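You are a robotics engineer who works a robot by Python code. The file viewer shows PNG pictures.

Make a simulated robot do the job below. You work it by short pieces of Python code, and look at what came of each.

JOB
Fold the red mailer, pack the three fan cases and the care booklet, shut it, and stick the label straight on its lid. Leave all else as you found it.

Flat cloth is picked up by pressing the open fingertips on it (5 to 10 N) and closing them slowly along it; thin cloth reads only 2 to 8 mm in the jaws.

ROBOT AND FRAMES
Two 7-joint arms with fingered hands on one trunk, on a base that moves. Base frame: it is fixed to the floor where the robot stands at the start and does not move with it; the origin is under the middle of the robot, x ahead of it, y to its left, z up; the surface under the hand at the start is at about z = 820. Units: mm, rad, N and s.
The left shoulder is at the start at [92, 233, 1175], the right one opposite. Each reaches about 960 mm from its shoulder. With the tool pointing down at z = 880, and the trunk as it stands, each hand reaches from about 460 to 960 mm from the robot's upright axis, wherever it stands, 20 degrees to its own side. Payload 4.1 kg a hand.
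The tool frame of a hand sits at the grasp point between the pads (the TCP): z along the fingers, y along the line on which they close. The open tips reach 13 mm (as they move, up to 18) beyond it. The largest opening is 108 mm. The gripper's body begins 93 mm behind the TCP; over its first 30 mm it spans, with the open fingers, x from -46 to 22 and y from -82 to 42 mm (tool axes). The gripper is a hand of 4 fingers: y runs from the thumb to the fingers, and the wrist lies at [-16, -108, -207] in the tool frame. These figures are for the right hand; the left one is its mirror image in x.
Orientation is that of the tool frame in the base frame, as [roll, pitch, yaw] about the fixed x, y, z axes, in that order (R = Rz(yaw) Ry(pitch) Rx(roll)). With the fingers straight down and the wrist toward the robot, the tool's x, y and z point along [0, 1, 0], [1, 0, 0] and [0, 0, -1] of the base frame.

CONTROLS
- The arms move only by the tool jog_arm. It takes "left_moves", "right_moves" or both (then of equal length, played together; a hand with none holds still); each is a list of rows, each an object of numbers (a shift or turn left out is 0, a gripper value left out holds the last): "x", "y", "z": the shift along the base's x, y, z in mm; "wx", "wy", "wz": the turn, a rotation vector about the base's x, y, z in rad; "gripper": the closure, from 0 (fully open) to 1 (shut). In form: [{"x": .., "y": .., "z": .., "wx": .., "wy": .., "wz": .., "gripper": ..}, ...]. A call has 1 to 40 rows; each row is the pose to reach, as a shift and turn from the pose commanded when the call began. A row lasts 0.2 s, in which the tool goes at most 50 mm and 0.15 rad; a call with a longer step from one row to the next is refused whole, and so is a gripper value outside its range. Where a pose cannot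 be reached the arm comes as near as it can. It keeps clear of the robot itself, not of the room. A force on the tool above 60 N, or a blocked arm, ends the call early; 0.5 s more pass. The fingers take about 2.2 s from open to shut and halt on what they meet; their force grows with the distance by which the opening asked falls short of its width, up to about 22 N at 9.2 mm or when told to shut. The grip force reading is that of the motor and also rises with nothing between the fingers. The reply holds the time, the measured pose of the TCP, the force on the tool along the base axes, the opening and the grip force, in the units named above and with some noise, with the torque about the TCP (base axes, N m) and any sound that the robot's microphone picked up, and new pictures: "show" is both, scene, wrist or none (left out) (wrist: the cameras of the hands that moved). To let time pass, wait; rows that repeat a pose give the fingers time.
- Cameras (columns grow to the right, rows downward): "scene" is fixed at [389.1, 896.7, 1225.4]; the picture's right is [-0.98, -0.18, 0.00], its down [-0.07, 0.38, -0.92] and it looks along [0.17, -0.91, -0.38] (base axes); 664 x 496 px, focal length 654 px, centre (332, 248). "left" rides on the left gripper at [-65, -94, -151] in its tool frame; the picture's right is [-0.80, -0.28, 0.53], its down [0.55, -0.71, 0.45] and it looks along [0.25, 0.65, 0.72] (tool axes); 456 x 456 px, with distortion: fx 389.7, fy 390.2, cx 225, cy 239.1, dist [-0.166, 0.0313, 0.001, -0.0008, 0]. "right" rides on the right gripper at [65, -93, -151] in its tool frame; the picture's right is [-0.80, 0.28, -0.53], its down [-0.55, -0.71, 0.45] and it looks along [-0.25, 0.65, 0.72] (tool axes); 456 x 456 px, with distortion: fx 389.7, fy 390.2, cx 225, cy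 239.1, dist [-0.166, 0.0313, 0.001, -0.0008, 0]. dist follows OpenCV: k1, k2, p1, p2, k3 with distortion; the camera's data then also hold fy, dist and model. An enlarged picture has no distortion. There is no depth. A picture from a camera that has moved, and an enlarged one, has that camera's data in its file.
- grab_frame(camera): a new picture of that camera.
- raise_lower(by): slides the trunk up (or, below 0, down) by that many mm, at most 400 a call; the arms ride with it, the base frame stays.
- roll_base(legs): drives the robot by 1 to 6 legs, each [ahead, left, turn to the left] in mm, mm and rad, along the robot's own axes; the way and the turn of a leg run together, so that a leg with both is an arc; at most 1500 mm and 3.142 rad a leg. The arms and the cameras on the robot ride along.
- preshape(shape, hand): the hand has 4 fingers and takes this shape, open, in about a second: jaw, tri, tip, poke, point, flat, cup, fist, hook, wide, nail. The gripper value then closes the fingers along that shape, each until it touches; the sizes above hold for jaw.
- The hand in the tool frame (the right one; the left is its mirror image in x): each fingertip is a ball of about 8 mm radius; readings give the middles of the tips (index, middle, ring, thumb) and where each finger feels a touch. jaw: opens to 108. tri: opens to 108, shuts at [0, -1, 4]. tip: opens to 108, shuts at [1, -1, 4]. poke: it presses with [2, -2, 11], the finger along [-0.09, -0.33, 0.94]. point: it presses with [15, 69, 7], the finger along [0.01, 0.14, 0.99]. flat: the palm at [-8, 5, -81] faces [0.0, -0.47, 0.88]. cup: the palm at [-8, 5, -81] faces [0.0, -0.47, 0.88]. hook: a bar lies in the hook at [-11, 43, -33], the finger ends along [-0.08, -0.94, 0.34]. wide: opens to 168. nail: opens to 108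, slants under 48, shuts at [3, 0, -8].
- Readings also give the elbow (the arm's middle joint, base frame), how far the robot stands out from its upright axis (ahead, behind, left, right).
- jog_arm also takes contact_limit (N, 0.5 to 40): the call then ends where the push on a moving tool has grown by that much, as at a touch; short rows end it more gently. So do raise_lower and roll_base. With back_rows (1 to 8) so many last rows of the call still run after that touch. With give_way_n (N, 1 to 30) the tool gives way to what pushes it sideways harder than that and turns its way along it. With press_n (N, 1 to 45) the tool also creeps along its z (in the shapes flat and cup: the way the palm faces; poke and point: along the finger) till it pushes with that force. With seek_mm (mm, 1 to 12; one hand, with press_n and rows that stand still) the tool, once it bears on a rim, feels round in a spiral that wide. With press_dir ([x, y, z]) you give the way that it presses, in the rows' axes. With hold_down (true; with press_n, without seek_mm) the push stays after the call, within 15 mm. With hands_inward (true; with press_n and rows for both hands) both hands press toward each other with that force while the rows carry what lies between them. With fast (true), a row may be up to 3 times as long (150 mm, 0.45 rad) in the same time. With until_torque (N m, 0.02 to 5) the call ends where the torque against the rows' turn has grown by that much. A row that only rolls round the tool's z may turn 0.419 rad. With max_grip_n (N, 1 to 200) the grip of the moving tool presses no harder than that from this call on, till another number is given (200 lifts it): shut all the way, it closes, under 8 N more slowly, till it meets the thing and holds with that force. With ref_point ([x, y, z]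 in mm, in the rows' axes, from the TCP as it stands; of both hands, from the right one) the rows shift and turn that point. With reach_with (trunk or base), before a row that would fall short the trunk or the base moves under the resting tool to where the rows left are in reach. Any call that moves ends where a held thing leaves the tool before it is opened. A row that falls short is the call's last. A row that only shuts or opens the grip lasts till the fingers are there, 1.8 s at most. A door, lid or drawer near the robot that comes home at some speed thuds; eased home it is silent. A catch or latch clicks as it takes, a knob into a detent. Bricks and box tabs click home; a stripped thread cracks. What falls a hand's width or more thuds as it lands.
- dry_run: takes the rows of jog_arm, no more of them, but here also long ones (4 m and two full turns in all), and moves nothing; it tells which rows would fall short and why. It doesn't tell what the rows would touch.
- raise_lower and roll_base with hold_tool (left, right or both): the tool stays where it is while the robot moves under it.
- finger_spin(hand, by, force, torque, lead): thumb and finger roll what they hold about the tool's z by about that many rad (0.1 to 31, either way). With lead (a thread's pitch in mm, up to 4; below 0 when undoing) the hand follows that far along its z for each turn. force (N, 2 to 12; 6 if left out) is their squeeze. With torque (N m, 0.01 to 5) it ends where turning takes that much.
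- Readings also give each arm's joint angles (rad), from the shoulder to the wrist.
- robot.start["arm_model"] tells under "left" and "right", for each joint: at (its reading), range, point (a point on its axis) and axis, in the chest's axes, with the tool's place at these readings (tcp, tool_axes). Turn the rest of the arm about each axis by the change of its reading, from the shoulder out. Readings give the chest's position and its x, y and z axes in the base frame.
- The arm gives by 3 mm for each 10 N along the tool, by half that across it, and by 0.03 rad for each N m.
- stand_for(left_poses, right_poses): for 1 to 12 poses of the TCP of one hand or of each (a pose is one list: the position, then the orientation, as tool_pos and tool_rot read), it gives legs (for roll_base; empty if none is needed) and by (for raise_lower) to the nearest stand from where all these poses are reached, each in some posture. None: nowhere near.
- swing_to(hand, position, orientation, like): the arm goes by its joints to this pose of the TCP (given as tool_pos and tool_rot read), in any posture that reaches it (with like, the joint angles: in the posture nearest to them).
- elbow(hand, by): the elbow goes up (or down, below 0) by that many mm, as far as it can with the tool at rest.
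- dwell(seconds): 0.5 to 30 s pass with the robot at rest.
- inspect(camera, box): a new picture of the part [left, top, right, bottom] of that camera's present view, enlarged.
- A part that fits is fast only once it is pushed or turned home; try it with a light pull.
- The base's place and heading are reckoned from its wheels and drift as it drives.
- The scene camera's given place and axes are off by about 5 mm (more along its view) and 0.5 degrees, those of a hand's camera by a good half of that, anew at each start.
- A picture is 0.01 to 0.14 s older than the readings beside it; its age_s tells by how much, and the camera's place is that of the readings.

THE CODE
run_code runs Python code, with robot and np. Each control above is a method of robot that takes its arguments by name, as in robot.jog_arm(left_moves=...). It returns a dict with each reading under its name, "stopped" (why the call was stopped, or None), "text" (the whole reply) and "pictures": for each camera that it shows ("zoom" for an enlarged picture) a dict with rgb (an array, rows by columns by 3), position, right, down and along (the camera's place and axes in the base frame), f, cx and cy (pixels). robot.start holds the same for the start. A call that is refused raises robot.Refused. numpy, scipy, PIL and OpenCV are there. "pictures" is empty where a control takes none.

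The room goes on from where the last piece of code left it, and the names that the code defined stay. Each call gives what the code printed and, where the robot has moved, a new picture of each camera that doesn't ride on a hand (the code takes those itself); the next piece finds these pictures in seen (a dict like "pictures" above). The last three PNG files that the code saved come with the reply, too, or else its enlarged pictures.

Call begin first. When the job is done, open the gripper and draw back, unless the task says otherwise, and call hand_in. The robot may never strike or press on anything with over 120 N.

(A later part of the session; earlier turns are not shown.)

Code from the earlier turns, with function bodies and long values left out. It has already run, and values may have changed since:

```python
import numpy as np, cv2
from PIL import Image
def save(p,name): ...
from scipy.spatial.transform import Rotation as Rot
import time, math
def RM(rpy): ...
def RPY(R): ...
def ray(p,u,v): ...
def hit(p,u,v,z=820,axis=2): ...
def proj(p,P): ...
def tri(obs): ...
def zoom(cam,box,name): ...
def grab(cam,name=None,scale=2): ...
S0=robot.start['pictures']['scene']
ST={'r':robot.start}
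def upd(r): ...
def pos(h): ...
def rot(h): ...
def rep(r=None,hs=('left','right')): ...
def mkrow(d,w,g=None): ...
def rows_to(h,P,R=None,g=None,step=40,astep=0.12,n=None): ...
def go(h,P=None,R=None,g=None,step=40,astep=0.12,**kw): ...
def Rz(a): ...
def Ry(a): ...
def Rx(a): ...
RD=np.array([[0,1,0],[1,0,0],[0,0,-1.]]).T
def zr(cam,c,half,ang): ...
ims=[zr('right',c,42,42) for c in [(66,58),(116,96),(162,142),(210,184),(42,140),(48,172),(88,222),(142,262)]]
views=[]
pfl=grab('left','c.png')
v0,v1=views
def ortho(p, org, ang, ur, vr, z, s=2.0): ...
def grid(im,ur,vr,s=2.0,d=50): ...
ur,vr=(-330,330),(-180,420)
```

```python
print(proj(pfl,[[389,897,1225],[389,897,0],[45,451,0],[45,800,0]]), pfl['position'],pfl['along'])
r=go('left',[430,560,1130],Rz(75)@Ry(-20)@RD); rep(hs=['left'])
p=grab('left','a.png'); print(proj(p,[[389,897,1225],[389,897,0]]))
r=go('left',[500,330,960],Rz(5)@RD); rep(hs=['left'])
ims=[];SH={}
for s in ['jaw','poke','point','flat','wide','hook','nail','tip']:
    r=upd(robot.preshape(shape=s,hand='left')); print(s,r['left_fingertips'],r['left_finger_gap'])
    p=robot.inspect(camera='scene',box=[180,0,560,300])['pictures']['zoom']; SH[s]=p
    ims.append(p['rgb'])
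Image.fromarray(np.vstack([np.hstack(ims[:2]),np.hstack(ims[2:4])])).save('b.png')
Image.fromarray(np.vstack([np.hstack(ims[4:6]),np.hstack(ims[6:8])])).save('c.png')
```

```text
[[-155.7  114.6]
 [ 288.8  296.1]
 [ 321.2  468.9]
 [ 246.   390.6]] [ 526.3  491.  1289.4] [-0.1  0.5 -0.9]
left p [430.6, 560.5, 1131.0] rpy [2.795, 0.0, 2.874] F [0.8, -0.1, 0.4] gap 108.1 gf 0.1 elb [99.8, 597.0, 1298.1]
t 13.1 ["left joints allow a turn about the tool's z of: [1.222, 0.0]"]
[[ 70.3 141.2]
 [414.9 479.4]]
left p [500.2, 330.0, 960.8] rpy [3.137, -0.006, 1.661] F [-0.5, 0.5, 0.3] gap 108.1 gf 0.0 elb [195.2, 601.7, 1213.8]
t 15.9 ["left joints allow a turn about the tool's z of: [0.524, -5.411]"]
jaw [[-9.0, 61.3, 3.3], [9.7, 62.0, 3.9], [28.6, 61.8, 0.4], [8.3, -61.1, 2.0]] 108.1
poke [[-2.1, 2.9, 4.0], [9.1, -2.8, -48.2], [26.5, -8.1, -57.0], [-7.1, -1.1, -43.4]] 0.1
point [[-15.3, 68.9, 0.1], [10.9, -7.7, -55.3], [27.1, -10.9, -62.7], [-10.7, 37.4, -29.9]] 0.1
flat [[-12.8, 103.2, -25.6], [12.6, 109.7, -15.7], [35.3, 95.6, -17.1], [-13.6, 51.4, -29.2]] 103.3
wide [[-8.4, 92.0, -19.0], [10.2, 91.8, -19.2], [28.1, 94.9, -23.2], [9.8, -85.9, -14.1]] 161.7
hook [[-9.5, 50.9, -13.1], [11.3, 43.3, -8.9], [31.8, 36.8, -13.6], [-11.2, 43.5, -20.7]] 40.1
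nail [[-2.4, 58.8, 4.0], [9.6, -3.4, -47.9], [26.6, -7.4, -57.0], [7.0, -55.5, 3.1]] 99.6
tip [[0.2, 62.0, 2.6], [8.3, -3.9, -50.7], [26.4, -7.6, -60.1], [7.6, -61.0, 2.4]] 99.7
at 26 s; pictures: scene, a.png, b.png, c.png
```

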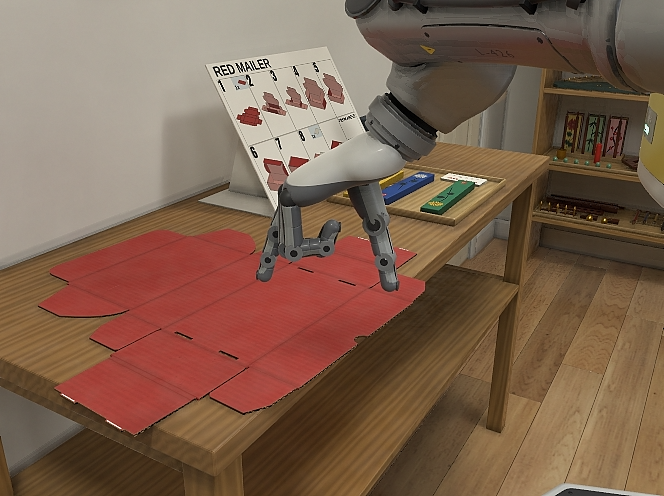

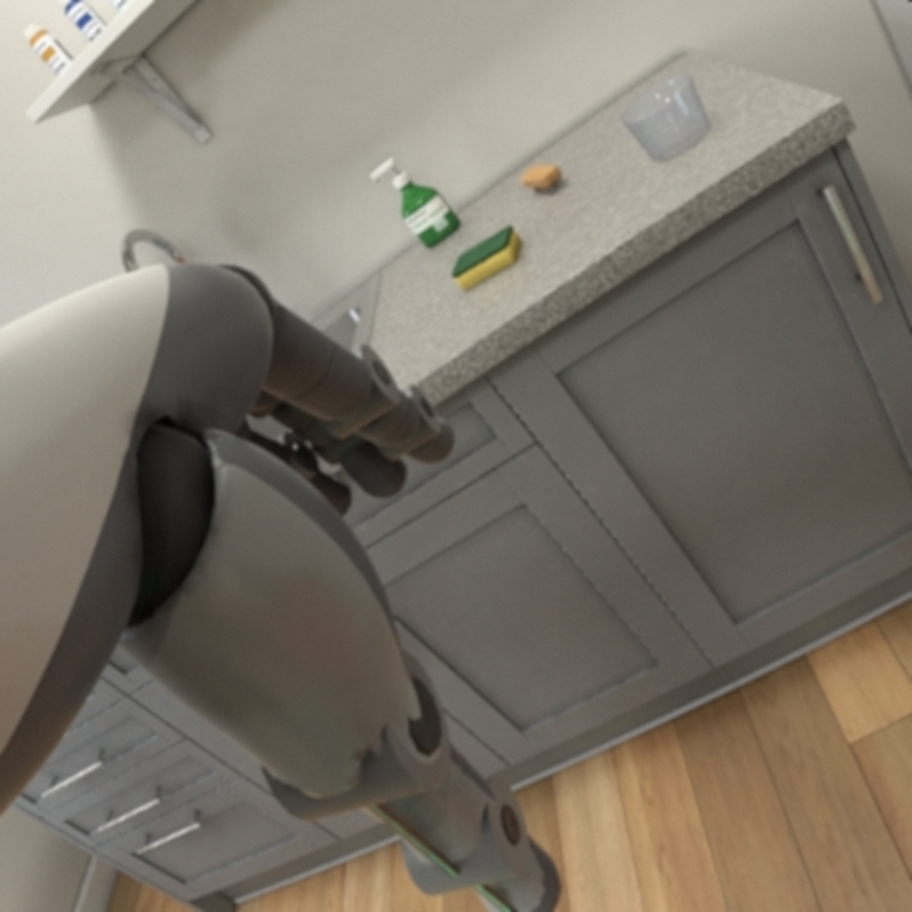

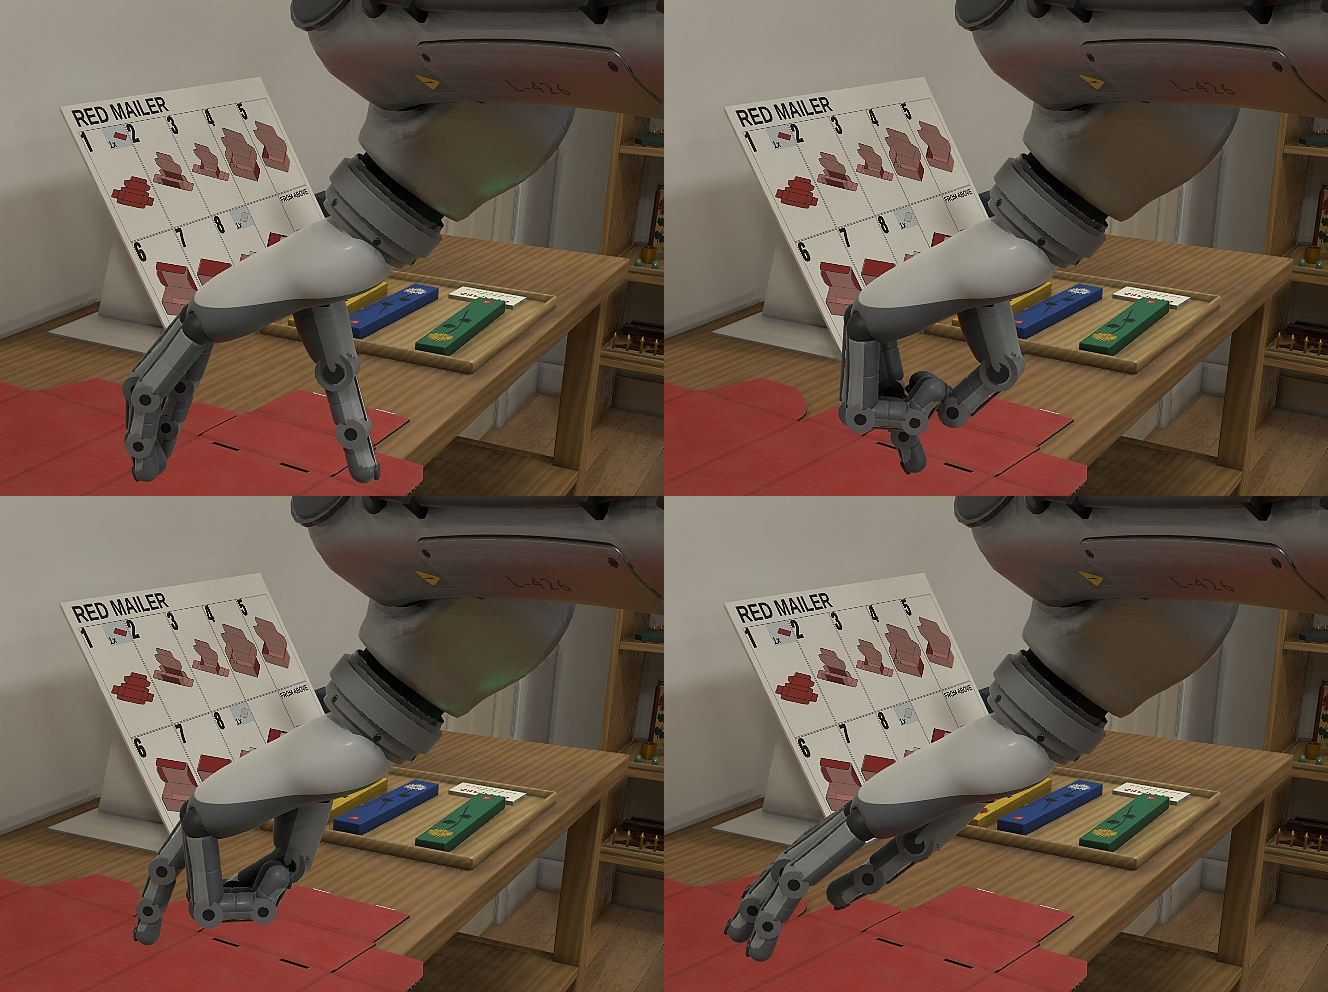

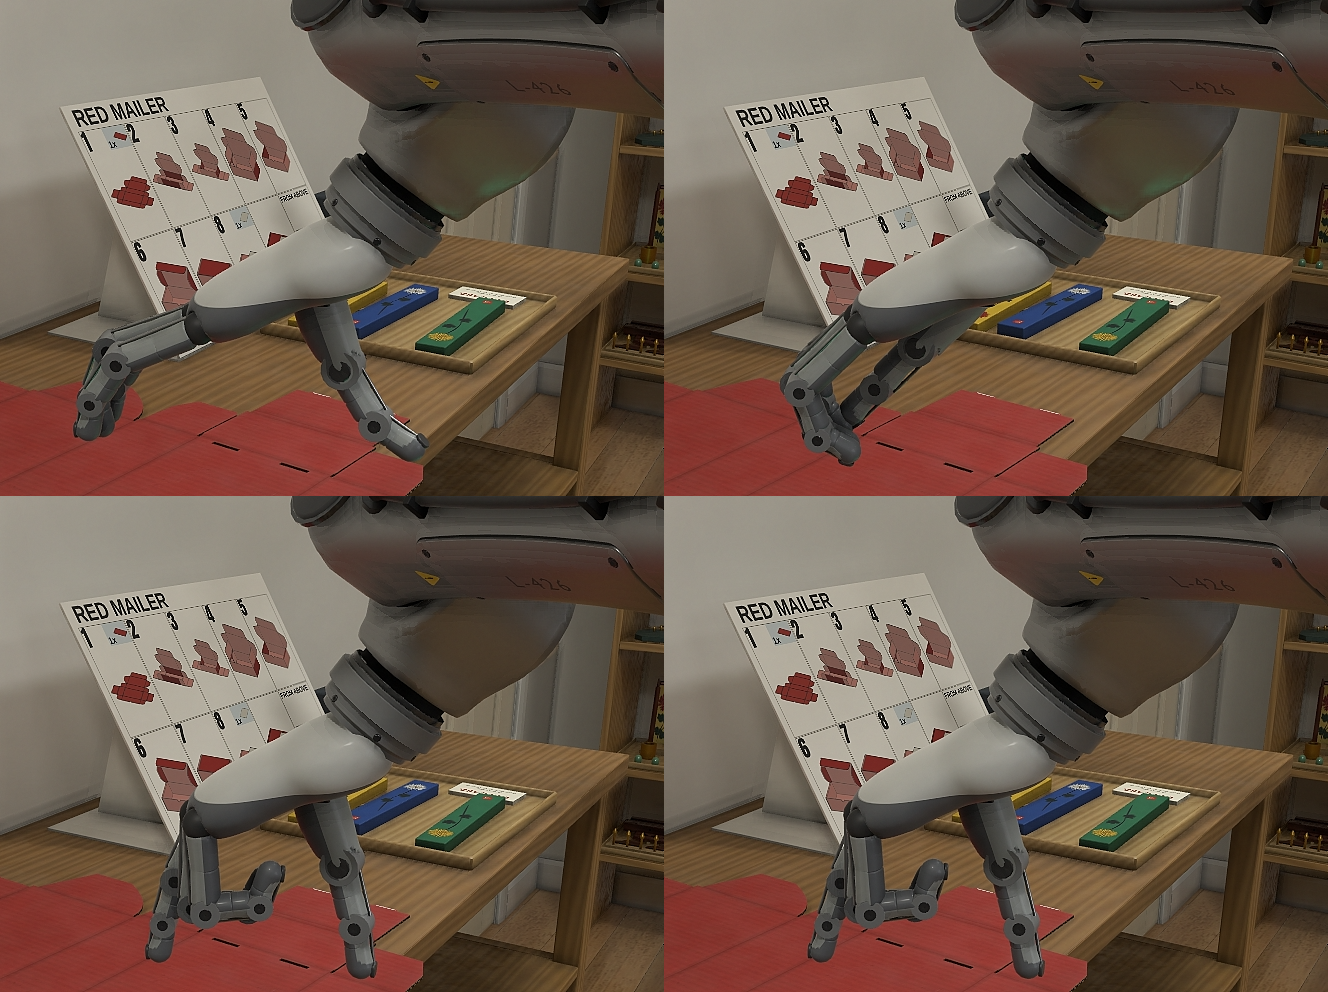

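```python
r=upd(robot.preshape(shape='jaw',hand='left'))
r=go('left',[560,300,1080],Rz(-10)@RD); rep(hs=['left'])
AM=robot.start['arm_model']
def fk(h,q):
    m=AM[h]; R=np.eye(3); t=np.zeros(3); pts=[];axs=[]
    for i in range(7):
        a=np.array(m['axis'][i]);a=a/np.linalg.norm(a);p=np.array(m['point'][i])
        pts.append(R@p+t);axs.append(R@a)
        Ri=Rot.from_rotvec(a*(q[i]-m['at'][i])).as_matrix()
        t=R@(p-Ri@p)+t; R=R@Ri
    return R@np.array(m['tcp'])+t, R@np.array(m['tool_axes']).T, np.array(pts), np.array(axs)
def chest(r=None):
    r=r or ST['r']; return np.array(r['chest position']),np.array(r['chest axes']).T
for h in ('left','right'):
    p,R,pts,_=fk(h,ST['r'][h+'_joint angles']); c,C=chest(); print(c+C@p,pos(h),RPY(C@R),ST['r'][h+'_tool_rot'],c+C@pts[3])
V=np.array([np.cos(np.radians(-20)),np.sin(np.radians(-20))]);U=np.array([-V[1],V[0]])
tgt=np.array([610,149])-700*V+50*U; print(tgt)
d=tgt-np.array(ST['r']['robot x, y, heading'][:2])
r=upd(robot.roll_base(legs=[[0,0,-0.352],[float(d@V),float(d@U),0]])); print(r['text'])
```

```text
left p [561.5, 296.3, 1081.2] rpy [3.14, -0.002, 1.394] F [-0.4, 0.6, 0.4] gap 104.9 gf 0.0 elb [242.5, 582.8, 1221.3]
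t 30.5 ["left joints allow a turn about the tool's z of: [0.349, -5.934]"]
[ 557.6  298.6 1083.2] [ 561.5  296.3 1081.2] [ 3.1 -0.   1.4] [3.14, -0.002, 1.394] [ 245.1  583.6 1221.6]
[ 424.8 -468.8 1123.2] [ 427.  -470.  1120.5] [ 3.  -0.   1.5] [3.001, -0.002, 1.479] [ -19.7 -470.9 1445.1]
[-30.7 435.4]
clock: 34.9
left_tool_pos: [600.5, 521.0, 1080.2]
left_tool_rot: [3.138, -0.001, 1.041]
left_wrist_force: [0.6, -0.4, -0.4]
left_torque: [0.0, 0.0, 0.02]
left_finger_gap: 104.9
left_finger_force: 0.1
left_shape: jaw
left_fingertips: [[-8.5, 56.9, 5.1], [9.9, 62.3, 3.8], [28.5, 62.3, -0.3], [7.6, -61.0, 2.4]]
left_joint angles: [1.117, 1.492, -0.717, 1.963, -1.7, 1.283, -2.525]
left_elbow: [404.0, 897.2, 1223.3]
right_tool_pos: [210.7, -152.6, 1120.6]
right_tool_rot: [3.003, -0.002, 1.124]
right_wrist_force: [-0.1, 0.4, 0.5]
right_torque: [0.03, 0.03, 0.01]
right_finger_gap: 107.7
right_finger_force: 0.1
right_shape: jaw
right_fingertips: [[8.1, 60.9, 3.5], [-9.9, 62.2, 4.1], [-28.2, 62.0, -0.5], [-7.6, -60.8, 2.9]]
right_joint angles: [0.538, 2.573, -0.922, 2.192, -0.714, 0.281, 2.988]
right_elbow: [-211.6, 3.4, 1443.6]
trunk travel left (down, up): [-660.0, 280.0]
robot x, y, heading: [-25.4, 437.8, -0.354]
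stands out: [644.0, 289.0, 654.0, 585.0]
chest position: [-24.9, 436.1, 1153.2]
chest axes: [[0.9374, -0.3483, -0.0025], [0.3483, 0.9374, 0.0002], [0.0023, -0.0011, 1.0]]
at 35 s; pictures: scene
```

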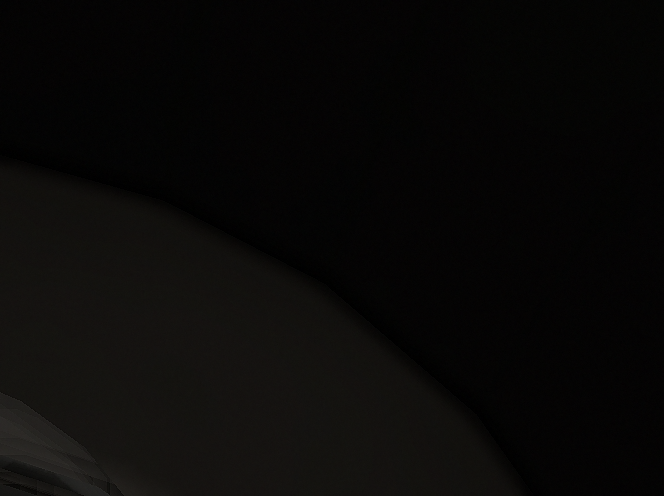

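```python
def ik(h,P,R,q0,dz=0,cC=None,iters=60,null=0.0):
    c,C=cC or chest(); c=c+np.array([0,0,dz])
    Pc=C.T@(np.array(P)-c); Rc=C.T@R
    rg=np.array(AM[h]['range']); q=np.array(q0,float)
    for it in range(iters):
        p,Rr,pts,axs=fk(h,q)
        e=np.r_[(Pc-p)/300,Rot.from_matrix(Rc@Rr.T).as_rotvec()]
        J=np.vstack([np.cross(axs,p-pts).T/300,axs.T])
        Ji=J.T@np.linalg.inv(J@J.T+1e-3*np.eye(6))
        dq=Ji@e
        if null and it<iters-8:
            mid=rg.mean(1);hw=(rg[:,1]-rg[:,0])/2; gq=-((q-mid)/hw)**5/hw
            dq+=null*(np.eye(7)-Ji@J)@gq
        elif np.linalg.norm(e)<1e-3: break
        m=np.abs(dq).max()
        if m>0.4: dq*=0.4/m
        q=np.clip(q+dq,rg[:,0],rg[:,1])
    p,Rr,pts,axs=fk(h,q)
    err=np.linalg.norm(Pc-p)+300*Rot.from_matrix(Rc@Rr.T).magnitude()
    marg=np.minimum(q-rg[:,0],rg[:,1]-q).min()
    return q,err,marg,c+pts@C.T
rng=np.random.default_rng(0)
def iks(h,P,R,dz=0,n=12):
    rg=np.array(AM[h]['range']); out=[]
    for i in range(n):
        q0=ST['r'][h+'_joint angles'] if i==0 else rng.uniform(rg[:,0]*.7,rg[:,1]*.7)
        q,e,m,pts=ik(h,P,R,q0,dz,iters=40,null=0.5)
        if e<2 and not any(np.abs(q-o[0]).max()<0.6 for o in out): out.append((q,m,pts[3]))
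    return sorted(out,key=lambda o:-o[1])
BOX=dict(o=np.array([611.,148.,820.]),a=-24.6)
def B(v,u,z): return BOX['o']+Rz(BOX['a'])@np.array([v,u,z],float)
def toB(P): return Rz(BOX['a']).T@(np.array(P,float)-BOX['o'])
def RB(yaw=0,pitch=0,roll=0):
    # pitch>0: fingers tilt forward (away from the wrist side); yaw about z from the box's v axis
    return Rz(BOX['a']+yaw)@Ry(-pitch)@Rx(roll)@RD
t0=time.time()
for dz in (0,150,270):
    print('dz',dz)
    for h,P,R in [('left',B(0,60,10),RB(0)),('left',B(0,160,50),RB(-90)),('right',B(-220,-60,-10),RB(20,20)),('right',B(0,-160,50),RB(90))]:
        for q,m,e in iks(h,P,R,dz,8)[:2]: print(' ',h,np.round(q,2).tolist(),round(m,2),e)
        print()
print(time.time()-t0)
```

```text
dz 0
  left [1.21, 0.56, -1.38, 1.67, 0.64, -1.26, 1.44] 0.75 [ 507.9  601.  1064. ]
  left [1.5, 0.57, -1.56, 1.36, -2.14, 0.99, -1.87] 0.72 [ 519.   567.5 1167.2]

  left [1.17, 0.62, -1.02, 0.84, -1.22, 1.32, 1.79] 0.69 [ 511.   628.2 1072.4]
  left [0.95, 0.31, -0.24, 1.26, 1.18, -1.77, -0.98] 0.24 [464.7 566.3 972.5]

  right [-0.02, 0.25, -0.7, 2.37, -0.26, -1.3, 0.47] 0.14 [-56.4 115.2 777.2]
  right [0.55, 0.84, -1.35, 2.39, -0.29, -1.37, 1.41] 0.12 [  51.8 -110.1  929.4]

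  right [1.3, 0.95, -1.55, 1.11, -0.73, 1.02, 1.72] 0.99 [ 189.2 -131.3 1148.1]
  right [0.95, 0.76, -0.67, 1.03, -1.44, 1.41, 1.9] 0.6 [ 185.2 -105.5 1033. ]

dz 150
  left [0.7, 0.19, -0.88, 1.3, 0.14, -1.18, 0.97] 0.59 [ 382.4  559.8 1024.6]
  left [1.32, 0.4, -1.67, 1.12, -2.3, 0.81, -1.79] 0.56 [ 500.   532.9 1226.7]

  left [0.92, 0.39, -0.63, 1.01, 1.41, -1.36, -1.17] 0.65 [ 463.8  590.2 1114.6]
  left [0.95, 0.34, -0.46, 0.53, -1.79, 1.38, 1.52] 0.49 [ 465.5  570.  1122.7]

  right [-0.1, 0.38, -0.8, 1.98, -0.46, -0.83, 0.81] 0.54 [-105.7   81.2  940.4]
  right [-0.34, -0.21, -0.0, 1.98, -2.77, 0.78, 2.47] 0.09 [-101.3  297.8  938.7]

  right [0.96, 0.72, -1.17, 0.82, -1.06, 1.08, 1.6] 0.78 [ 193.3  -89.8 1163.5]
  right [0.78, 0.6, -0.6, 1.24, 1.45, -1.32, -1.06] 0.69 [ 173.1  -64.7 1102.7]

dz 270
  left [1.16, 0.19, -1.76, 0.7, -2.3, 0.57, -1.85] 0.56 [ 452.4  487.8 1264.7]
  left [0.58, -0.13, -0.45, 0.8, -0.24, -0.8, 0.71] 0.27 [ 300.7  480.2 1117.6]


  right [-0.08, 0.36, -0.83, 1.54, -0.8, -0.51, 1.23] 0.76 [ -94.1   87.1 1057. ]
  right [-0.25, 0.06, -0.52, 1.59, -0.46, -0.39, 0.48] 0.46 [-112.3  208.1 1045.6]

  right [0.84, 0.48, -0.82, 0.81, 1.63, -1.11, -1.38] 0.78 [ 209.7  -24.9 1217.4]
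  right [0.77, 0.18, 0.07, 0.72, 0.81, -1.44, -1.55] 0.57 [ 228.5   57.4 1177.5]

2.173529624938965
at 35 s; pictures: none, as the robot has not moved
```

```python
r=upd(robot.raise_lower(by=120)); rep()
def swing(h,P,R,like=None):
    kw=dict(hand=h,position=[float(x) for x in P],orientation=[float(x) for x in RPY(R)])
    if like is not None: kw['like']=[float(x) for x in like]
    return upd(robot.swing_to(**kw))
r=go('left',B(-20,170,250),RB(-20,-10)); rep(hs=['left']); print(r['left_joint angles'])
P,R=B(-100,-200,250),RB(20,0)
for q,m,e in iks('right',P,R): print(np.round(q,2).tolist(),round(m,2),e)
```

```text
left p [601.5, 522.1, 1199.3] rpy [3.138, -0.001, 1.041] F [-0.2, 0.0, 0.3] gap 104.9 gf 0.0 elb [405.6, 901.0, 1340.2]
right p [208.8, -152.3, 1239.8] rpy [3.003, -0.002, 1.124] F [0.9, 0.2, 0.8] gap 107.7 gf 0.1 elb [-211.0, 3.0, 1564.2]
t 36.9 []
left p [664.5, 310.2, 1072.2] rpy [-2.967, 0.0, 0.796] F [0.4, 0.6, -0.3] gap 104.9 gf 0.1 elb [518.5, 684.0, 1252.8]
t 39.5 ["left joints allow a turn about the tool's z of: [0.175, -2.269]"]
[1.26, 0.826, -0.958, 1.408, -1.881, 1.304, -2.761]
[1.02, 1.28, -0.87, 1.97, -1.96, 1.13, -2.46] 0.54 [  56.1 -191.2 1275.1]
[0.74, 1.13, -0.68, 2.3, 0.89, -1.38, 0.92] 0.21 [  51.  -178.4 1181.8]
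[-1.01, 2.56, 0.63, 2.16, 0.7, -0.44, 1.67] 0.01 [  73.3 -106.  1479.4]
at 40 s; pictures: scene
```

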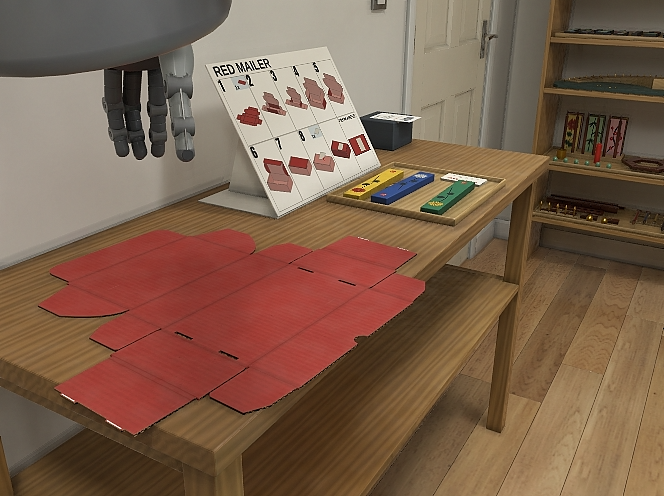

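```python
P,R=B(-70,-200,250),RB(20,0)
q,e,m,pts=ik('right',P,R,[0.74,1.13,-0.68,2.3,0.89,-1.38,0.92],null=0.5); print(np.round(q,2).tolist(),e,m)
r=swing('right',P,R,q); rep(hs=['right']); print(r['right_joint angles'])
P,R=B(-70,200,250),RB(-20,0)
q,e,m,pts=ik('left',P,R,[0.74,1.13,-0.68,2.3,0.89,-1.38,0.92],null=0.5); print(np.round(q,2).tolist(),e,m)
r=swing('left',P,R,q); rep(hs=['left']); print(r['left_joint angles'])
def oview(p,name,z=823,ur=(-330,330),vr=(-180,420),s=1.6):
    Image.fromarray(grid(ortho(p,BOX['o'][:2],BOX['a'],ur,vr,z,s),ur,vr,s)).save(name)
pl=grab('left');pr=grab('right')
oview(pl,'a.png');oview(pr,'b.png')
```

```text
[0.94, 1.23, -0.95, 2.21, 0.93, -1.19, 0.98] 0.049341579549186276 0.29868083573807835
right p [464.9, -5.3, 1069.4] rpy [3.138, -0.004, 1.489] F [-0.9, 0.0, 0.1] gap 107.7 gf 0.1 elb [56.9, -188.2, 1242.0]
t 43.2 []
[0.932, 1.23, -0.922, 2.231, 0.935, -1.204, 0.981]
[1.11, 1.05, -1.08, 2.11, 0.95, -1.18, 0.93] 0.029380282942049085 0.4077590214296345
left p [631.3, 358.2, 1070.3] rpy [-3.138, 0.003, 0.791] F [0.3, -0.9, 0.4] gap 104.9 gf 0.1 elb [486.1, 780.0, 1246.0]
t 48.2 []
[1.117, 1.061, -1.087, 2.112, 0.956, -1.162, 0.939]
at 48 s; pictures: scene, a.png, b.png
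```

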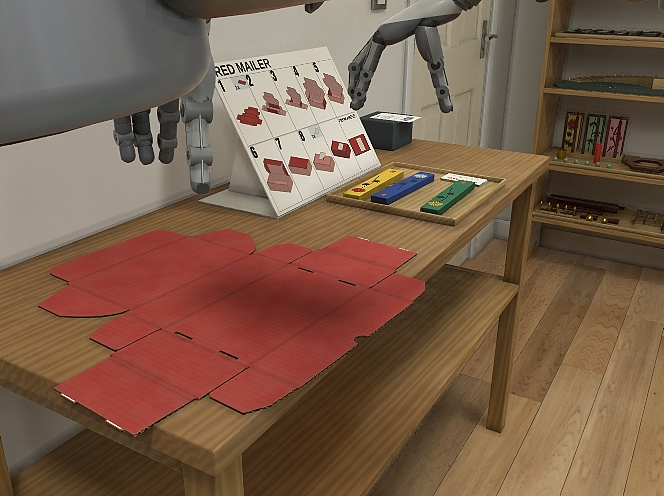

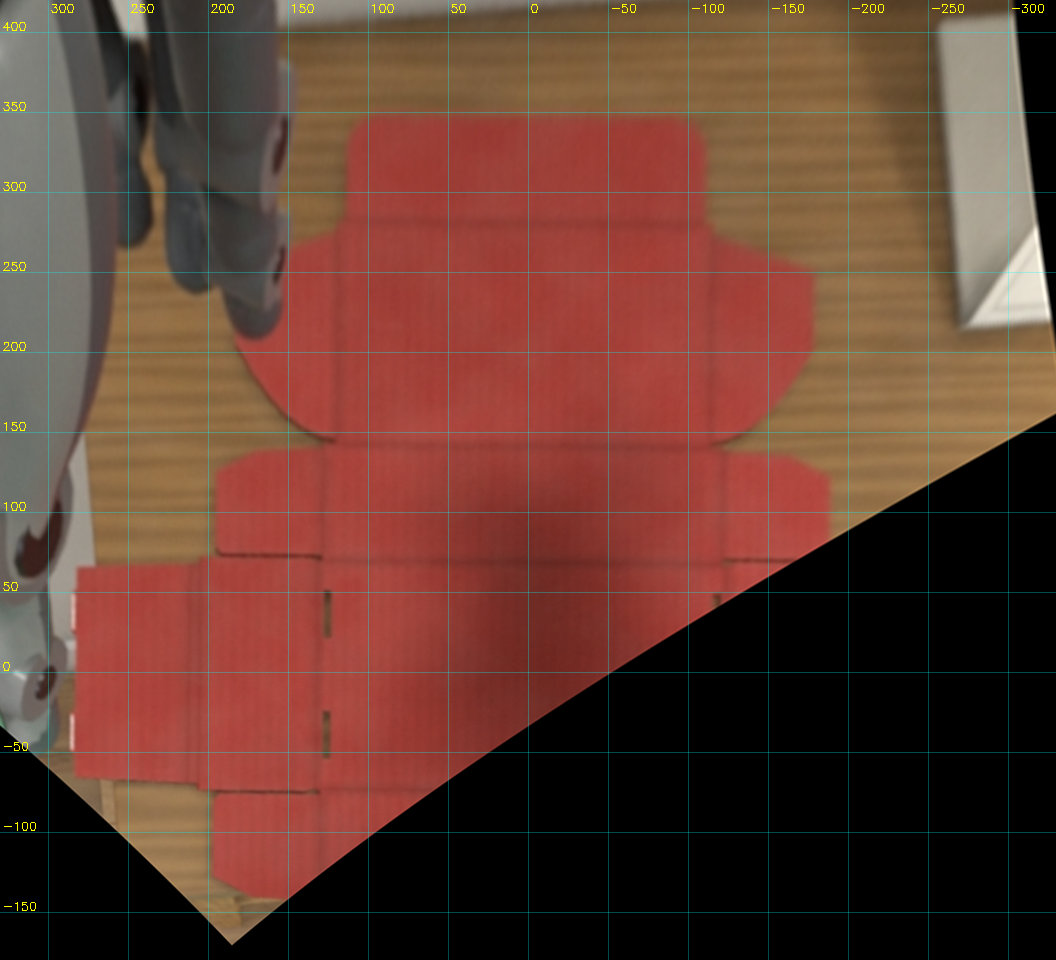

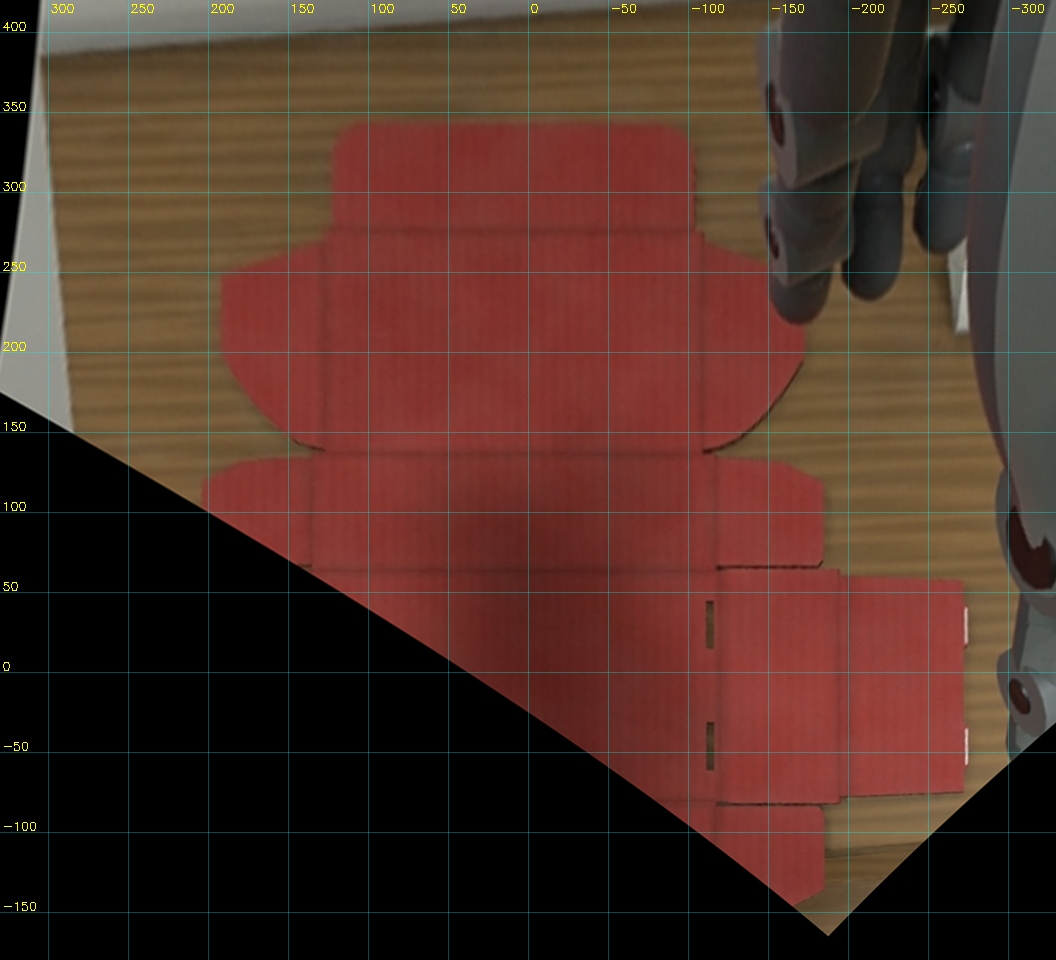

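```python
CAMT={'left':dict(p=np.array([-65,-94,-151.]),r=np.array([-0.80,-0.28,0.53]),d=np.array([0.55,-0.71,0.45]),a=np.array([0.25,0.65,0.72])),
      'right':dict(p=np.array([65,-93,-151.]),r=np.array([-0.80,0.28,-0.53]),d=np.array([-0.55,-0.71,0.45]),a=np.array([-0.25,0.65,0.72]))}
def lookpose(h,T,R,dist,px=None):
    px=px or ((325,215) if h=='left' else (128,215))
    c=CAMT[h]; d=c['a']+c['r']*(px[0]-225)/390+c['d']*(px[1]-239)/390; d/=np.linalg.norm(d)
    return np.array(T)-R@(c['p']+d*dist)
slots=[B(35,124,3),B(-40,124,3),B(35,-118,3),B(-42,-118,3)]
def find_slot(cam,p0,P):
    u,v=proj(p0,P)[0]; dist=np.linalg.norm(P-p0['position']); hw=max(26*p0['f']/dist,20)
    W,H=p0['rgb'].shape[1],p0['rgb'].shape[0]
    if not(hw<u<W-hw and hw<v<H-hw): return None
    z=robot.inspect(camera=cam,box=[u-hw,v-hw,u+hw,v+hw])['pictures']['zoom']
    im=z['rgb'].astype(float); im=cv2.GaussianBlur(im,(0,0),1.5)
    red=im[...,0]-im[...,1]; med=np.median(red)
    if med<40: return None
    m=(red<0.62*med).astype(np.uint8)
    n,lab,st,cen=cv2.connectedComponentsWithStats(m)
    c0=proj(z,P)[0]; best=None
    for i in range(1,n):
        x,y,w,h,a=st[i]
        if a<300 or x==0 or y==0 or x+w==m.shape[1] or y+h==m.shape[0]: continue
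        d=np.linalg.norm(cen[i]-c0)
        if best is None or d<best[0]: best=(d,i)
    if best is None: return None
    ys,xs=np.nonzero(lab==best[1]); pts=np.array([hit(z,x,y,823) for x,y in cv2.convexHull(np.c_[xs,ys].astype(np.int32))[:,0]])
    pb=np.array([toB(p) for p in pts]); ext=pb.max(0)-pb.min(0)
    if not(24<ext[0]<34 and ext[1]<9): return None
    mid=(pb.max(0)+pb.min(0))/2; c=proj(z,B(*mid))[0]
    return z,c[0],c[1],mid,ext
OBS=[]
def collect(h):
    p0=grab(h)
    for k,P in enumerate(slots):
        o=find_slot(h,p0,P)
        if o: OBS.append((h,k,{kk:vv for kk,vv in o[0].items() if kk!='rgb'},o[1],o[2])); print('  ',h,k,o[3],o[4])
for h,s in (('left',1),('right',-1)):
    for yaw,pit,dist,uu in [(-20,0,480,0),(10,-10,450,0),(-60,-5,450,0),(-95,-5,420,0),(-70,-10,330,100),(-20,-15,330,100),(0,10,480,0)]:
        R=RB(yaw*s,pit); P=lookpose(h,B(0,uu*s,3),R,dist)
        b=toB(P)
        if b[2]<70: print('skip',b); continue
        r=go(h,P,R); print(h,yaw,pit,b,r['stopped'],'short' in r['text'])
        collect(h)
    go(h,B(-70,260*s,250),RB(-20*s,0))
collect('scene')
```

```text
left -20 0 [-162.   122.7  235.8] None False
   left 0 [ 34.8 125.7   3. ] [29.7  4.9  0. ]
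   left 1 [-40.4 126.2   3. ] [29.8  4.9  0. ]
   left 2 [  32.9 -116.6    3. ] [29.8  4.9  0. ]
   left 3 [ -42.2 -116.     3. ] [29.8  4.9  0. ]
left 10 -10 [-145.6   35.5  239.2] None False
   left 1 [-38.1 126.6   3. ] [29.7  5.   0. ]
   left 2 [  35.1 -116.1    3. ] [29.9  5.   0. ]
left -60 -5 [-26.5 166.3 226.4] None False
   left 0 [ 33.9 124.9   3. ] [29.8  4.9  0. ]
   left 1 [-41.2 125.4   3. ] [29.8  5.   0. ]
   left 2 [  32.1 -117.     3. ] [29.8  4.8  0. ]
   left 3 [ -42.9 -116.7    3. ] [29.8  4.8  0. ]
left -95 -5 [ 72.6 135.7 200.9] None False
   left 0 [ 32.6 125.1   3. ] [29.7  5.   0. ]
   left 2 [  30.7 -116.     3. ] [29.7  4.9  0. ]
   left 3 [ -44.1 -115.3    3. ] [29.8  4.9  0. ]
left -70 -10 [ 29.4 199.  132.2] None False
   left 0 [ 33.8 126.7   3. ] [29.8  5.   0. ]
   left 1 [-41.1 127.4   3. ] [29.7  5.1  0. ]
   left 2 [  31.6 -114.5    3. ] [29.7  4.9  0. ]
   left 3 [ -43.3 -113.8    3. ] [29.7  4.8  0. ]
left -20 -15 [-46.  182.2 139. ] None False
   left 0 [ 34.6 126.5   3. ] [29.6  4.9  0. ]
   left 1 [-40.2 127.    3. ] [29.7  5.   0. ]
left 0 10 [-231.7   59.9  198.6] None False
   left 0 [ 38.3 125.9   3. ] [30.  5.  0.]
   left 1 [-37.2 126.5   3. ] [29.9  5.   0. ]
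   left 2 [  36.1 -117.5    3. ] [30.   4.9  0. ]
   left 3 [ -39.5 -116.9    3. ] [30.  5.  0.]
right -20 0 [-165.4 -120.9  234.6] None False
   right 0 [ 31.1 131.7   3. ] [30.2  4.9  0. ]
   right 1 [-45.2 131.7   3. ] [30.3  4.9  0. ]
   right 2 [  30.5 -114.9    3. ] [30.2  4.9  0. ]
   right 3 [ -45.5 -115.     3. ] [30.3  5.   0. ]
right 10 -10 [-147.7  -32.4  238.6] None False
   right 0 [ 34.  134.3   3. ] [30.4  4.9  0. ]
   right 3 [ -43.3 -112.     3. ] [30.3  4.9  0. ]
right -60 -5 [ -30.1 -167.2  225.5] None False
   right 0 [ 29.5 126.5   3. ] [30.   4.9  0. ]
   right 1 [-46.1 127.1   3. ] [30.   4.9  0. ]
   right 2 [  29.5 -117.5    3. ] [30.   4.9  0. ]
   right 3 [ -46.1 -117.4    3. ] [30.2  4.9  0. ]
right -95 -5 [  70.3 -138.3  200.1] None False
   right 0 [ 30.9 126.2   3. ] [30.3  4.8  0. ]
   right 1 [-45.6 126.3   3. ] [30.3  4.8  0. ]
   right 2 [  31.2 -119.5    3. ] [30.4  4.9  0. ]
right -70 -10 [  26.8 -200.3  131.8] None False
   right 0 [ 28.6 130.1   3. ] [30.3  4.9  0. ]
   right 2 [  28.9 -116.4    3. ] [30.4  5.   0. ]
   right 3 [ -47.7 -116.2    3. ] [30.5  5.1  0. ]
right -20 -15 [ -48.8 -181.1  138.7] None False
   right 2 [  31.8 -114.7    3. ] [30.4  4.9  0. ]
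   right 3 [ -44.6 -114.7    3. ] [30.5  5.   0. ]
right 0 10 [-234.   -57.   196.9] None False
   right 0 [ 31.4 131.7   3. ] [30.2  4.9  0. ]
   right 1 [-44.7 131.5   3. ] [30.3  4.9  0. ]
   right 2 [  31.4 -114.     3. ] [30.3  4.9  0. ]
   right 3 [ -44.5 -114.3    3. ] [30.3  5.   0. ]
   scene 0 [ 34.6 124.5   3. ] [30.1  5.3  0. ]
   scene 1 [-40.9 125.5   3. ] [30.   5.3  0. ]
   scene 2 [  30.4 -115.5    3. ] [30.   5.1  0. ]
   scene 3 [ -44.9 -114.2    3. ] [30.   5.2  0. ]
at 82 s; pictures: scene, 143_zoom.png, 144_zoom.png, 145_zoom.png
```

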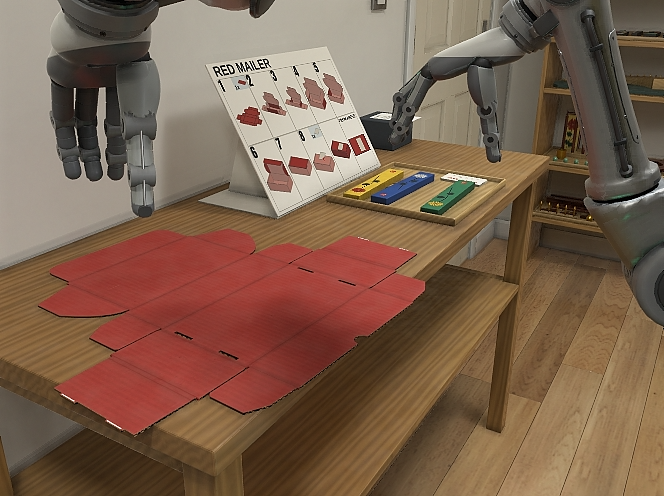

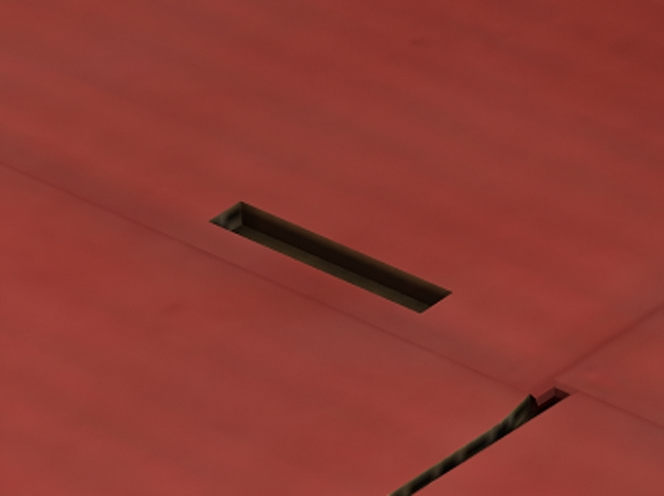

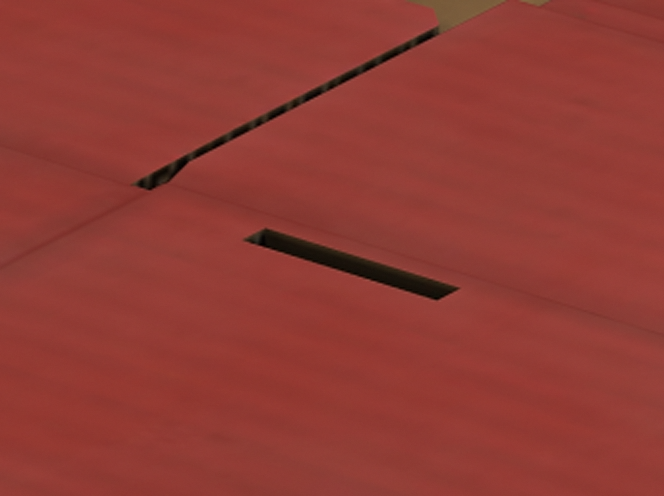

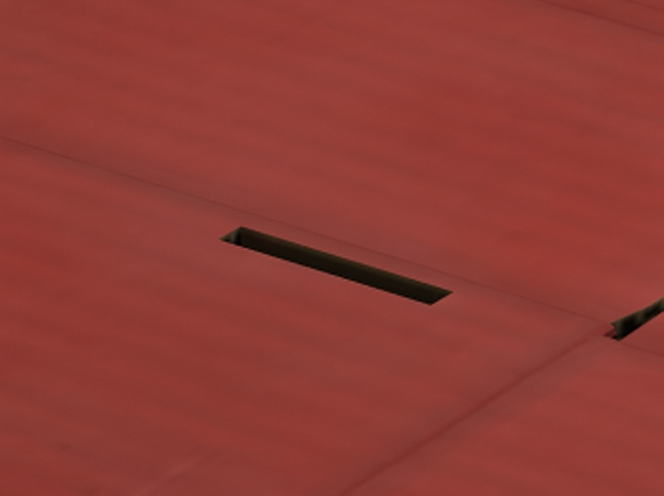

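```python
from scipy.optimize import least_squares
rep()
def corr(p,x):
    A=np.stack([p['right'],p['down'],p['along']],1); 
    U_,_,Vt=np.linalg.svd(A); A=U_@Vt
    A2=A@Rot.from_rotvec(x[3:6]).as_matrix(); q=dict(p)
    q['position']=p['position']+A@x[:3]; q['right'],q['down'],q['along']=A2.T; return q
def slotpts(x):
    o=x[:3];a=x[3];L=x[4];W=x[5]
    return [o+Rz(a)@np.array([sv*W,su*L,0]) for sv,su in ((1,1),(-1,1),(1,-1),(-1,-1))]
idx={'left':6,'right':12,'scene':18}
def res(x):
    P=slotpts(x); out=[]
    for h,k,p,u,v in OBS:
        q=corr(p,x[idx[h]:idx[h]+6]); e=(proj(q,P[k])[0]-[u,v])/p['f']*np.linalg.norm(P[k]-p['position'])
        out+=list(e/(1.0 if h!='scene' else .4))
    for h,sp,sa in (('left',2.5,.005),('right',2.5,.005),('scene',6,.009)):
        out+=list(x[idx[h]:idx[h]+3]/sp)+list(x[idx[h]+3:idx[h]+6]/sa)
    return np.array(out)
x0=np.r_[611,148,823,-24.6,121.5,37.7,np.zeros(18)]
s=least_squares(res,x0,x_scale=np.r_[np.ones(6),[1,1,1,.002,.002,.002]*3]); X=s.x
print(np.round(X[:6],2).tolist()); 
for h in idx: print(h,np.round(X[idx[h]:idx[h]+6],4).tolist())
print(np.sqrt(np.mean(res(x0)[:-18]**2)),np.sqrt(np.mean(s.fun[:-18]**2)), np.sqrt(np.diag(np.linalg.inv(s.jac.T@s.jac)))[:6])
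CAL={h:X[idx[h]:idx[h]+6].copy() for h in idx}
```

```text
left p [655.0, 416.7, 1067.4] rpy [-3.141, -0.001, 0.792] F [-0.7, 0.0, 0.1] gap 104.9 gf 0.1 elb [465.9, 825.0, 1289.3]
right p [400.3, 92.2, 1037.3] rpy [3.041, 0.011, 1.292] F [0.8, 0.3, 0.5] gap 107.7 gf 0.0 elb [135.6, 197.7, 938.8]
t 82.0 ["right hand out of reach, approached as far as the arm can: row 3 (row 3: the arm would meet the robot's body; short by 5.0 mm and 0.0 rad)", "right joints allow a turn about the tool's z of: [0.0, 0.0]"]
[609.94, 155.11, 824.16, -24.93, 122.16, 37.82]
left [-1.8102, 0.8793, -5.2386, -0.0016, -0.0008, -0.0013]
right [1.6589, 0.8818, 4.2972, 0.0015, 0.0033, 0.0055]
scene [-2.1093, 1.2699, -7.4665, 0.0039, 0.0005, -0.0068]
6.561681864475121 0.638726730922201 [0.3 0.3 1.4 0.2 0.4 0.2]
at 82 s; pictures: none, as the robot has not moved
```

```python
BOX=dict(o=np.array([609.9,155.1,821.]),a=-24.93)
def zoom(cam,box,name=None):
    p=corr(robot.inspect(camera=cam,box=[float(b) for b in box])['pictures']['zoom'],CAL[cam])
    if name: save(p,name)
    return p
def grab(cam,name=None,scale=2):
    p=corr(robot.grab_frame(camera=cam)['pictures'][cam],CAL[cam])
    if name:
        im=Image.fromarray(p['rgb']); im.resize((im.width*scale,im.height*scale),Image.BICUBIC).save(name)
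    return p
def zat(cam,P,hw_mm,name=None,p0=None):
    p0=p0 or grab(cam); u,v=proj(p0,P)[0]; hw=hw_mm*p0['f']/np.linalg.norm(np.array(P)-p0['position'])
    H,W=p0['rgb'].shape[:2]; hx=hw*W/H
    hx=min(hx,W/2);hw=min(hw,H/2)
    u=np.clip(u,hx,W-hx);v=np.clip(v,hw,H-hw)
    return zoom(cam,[u-hx,v-hw,u+hx,v+hw],name)
QN=[1.0,1.0,-1.0,2.0,0.9,-1.15,0.95]
def nat(h,P,R,q0=None):
    q,e,m,pts=ik(h,P,R,q0 or QN,null=0.5); 
    if e>2: print('ik err',e)
    return swing(h,P,R,q)
R=RB(40,0);r=nat('right',lookpose('right',B(60,-60,3),R,480),R); rep(hs=['right'])
z1=zat('right',B(0,-170,3),130); z2=zat('right',B(220,-70,3),150)
def oview(p,name,z=3,ur=(-330,330),vr=(-180,420),s=1.6,d=50):
    im=grid(ortho(p,BOX['o'][:2],BOX['a'],ur,vr,BOX['o'][2]+z,s),ur,vr,s,d)
    if name: Image.fromarray(im).save(name)
    return im
oview(z1,'a.png',3,(-300,-60),(-160,160),3,20);oview(z2,'b.png',3,(-220,60),(60,370),3,20);
```

```text
right p [464.0, -29.7, 1056.1] rpy [-3.141, 0.0, 1.838] F [0.4, -1.1, -0.5] gap 107.7 gf 0.0 elb [37.7, -193.7, 1257.8]
t 85.9 []
at 86 s; pictures: scene, a.png, b.png
```

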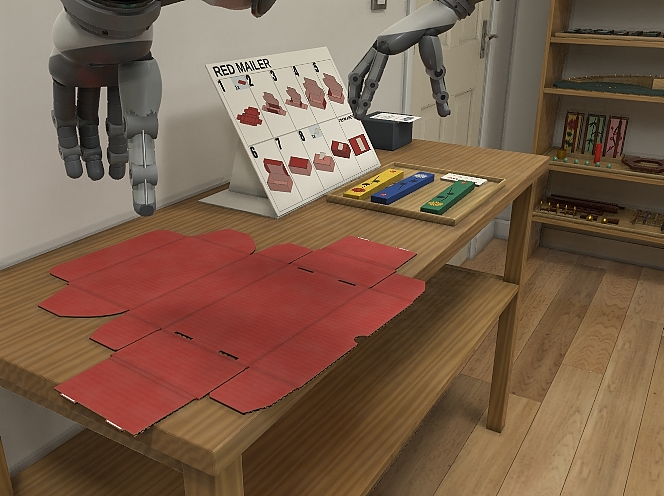

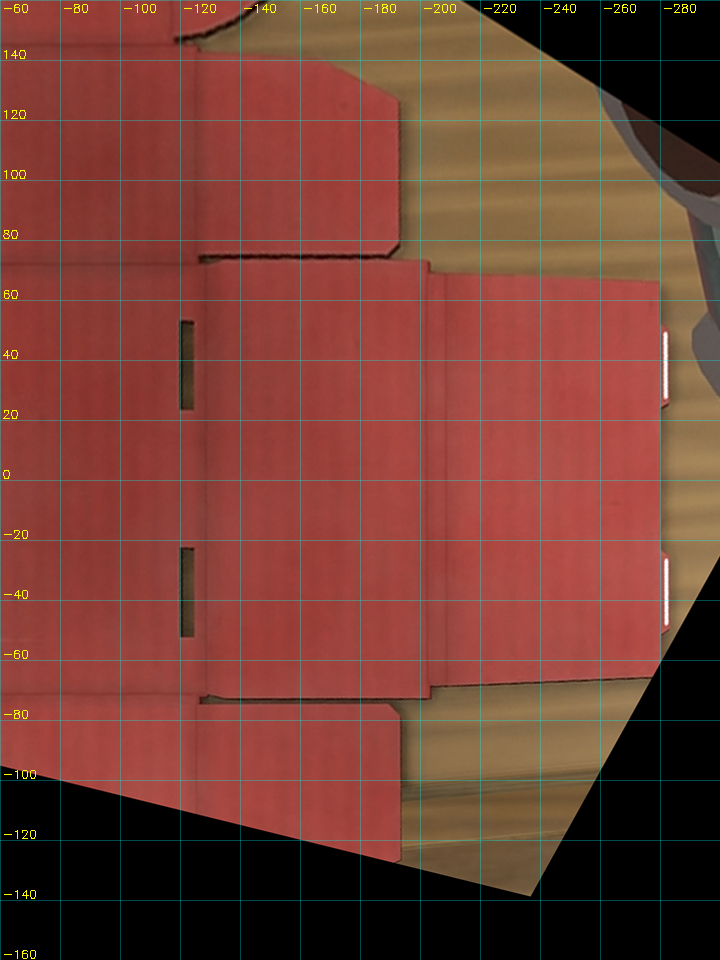

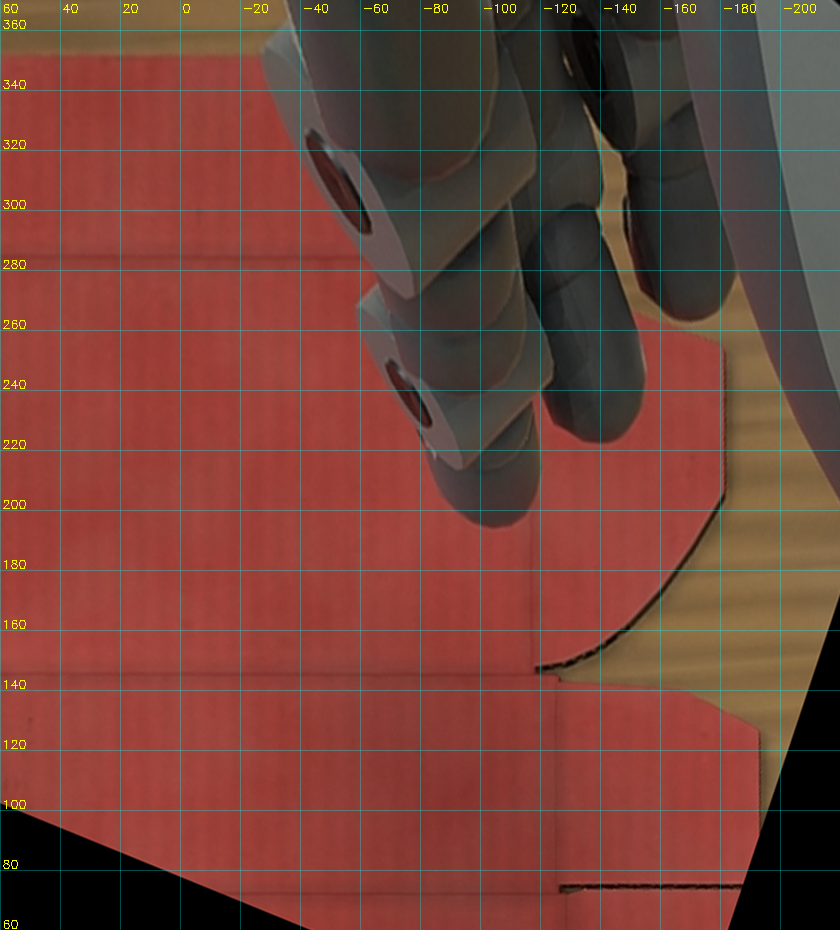

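```python
zs1=zat('scene',B(200,160,3),70); zs2=zat('scene',B(0,-220,3),130); zs3=zat('scene',B(250,-60,3),150)
ims=[oview(zs2,None,3,(-300,-60),(-160,160),2,20),oview(zs3,None,3,(-220,60),(50,370),2,20)]
Image.fromarray(np.hstack(ims)).save('a.png')
save(zs1,'b.png')
zs4=zat('scene',B(20,230,3),90,'c.png')
```

```text
at 86 s; pictures: a.png, b.png, c.png
```

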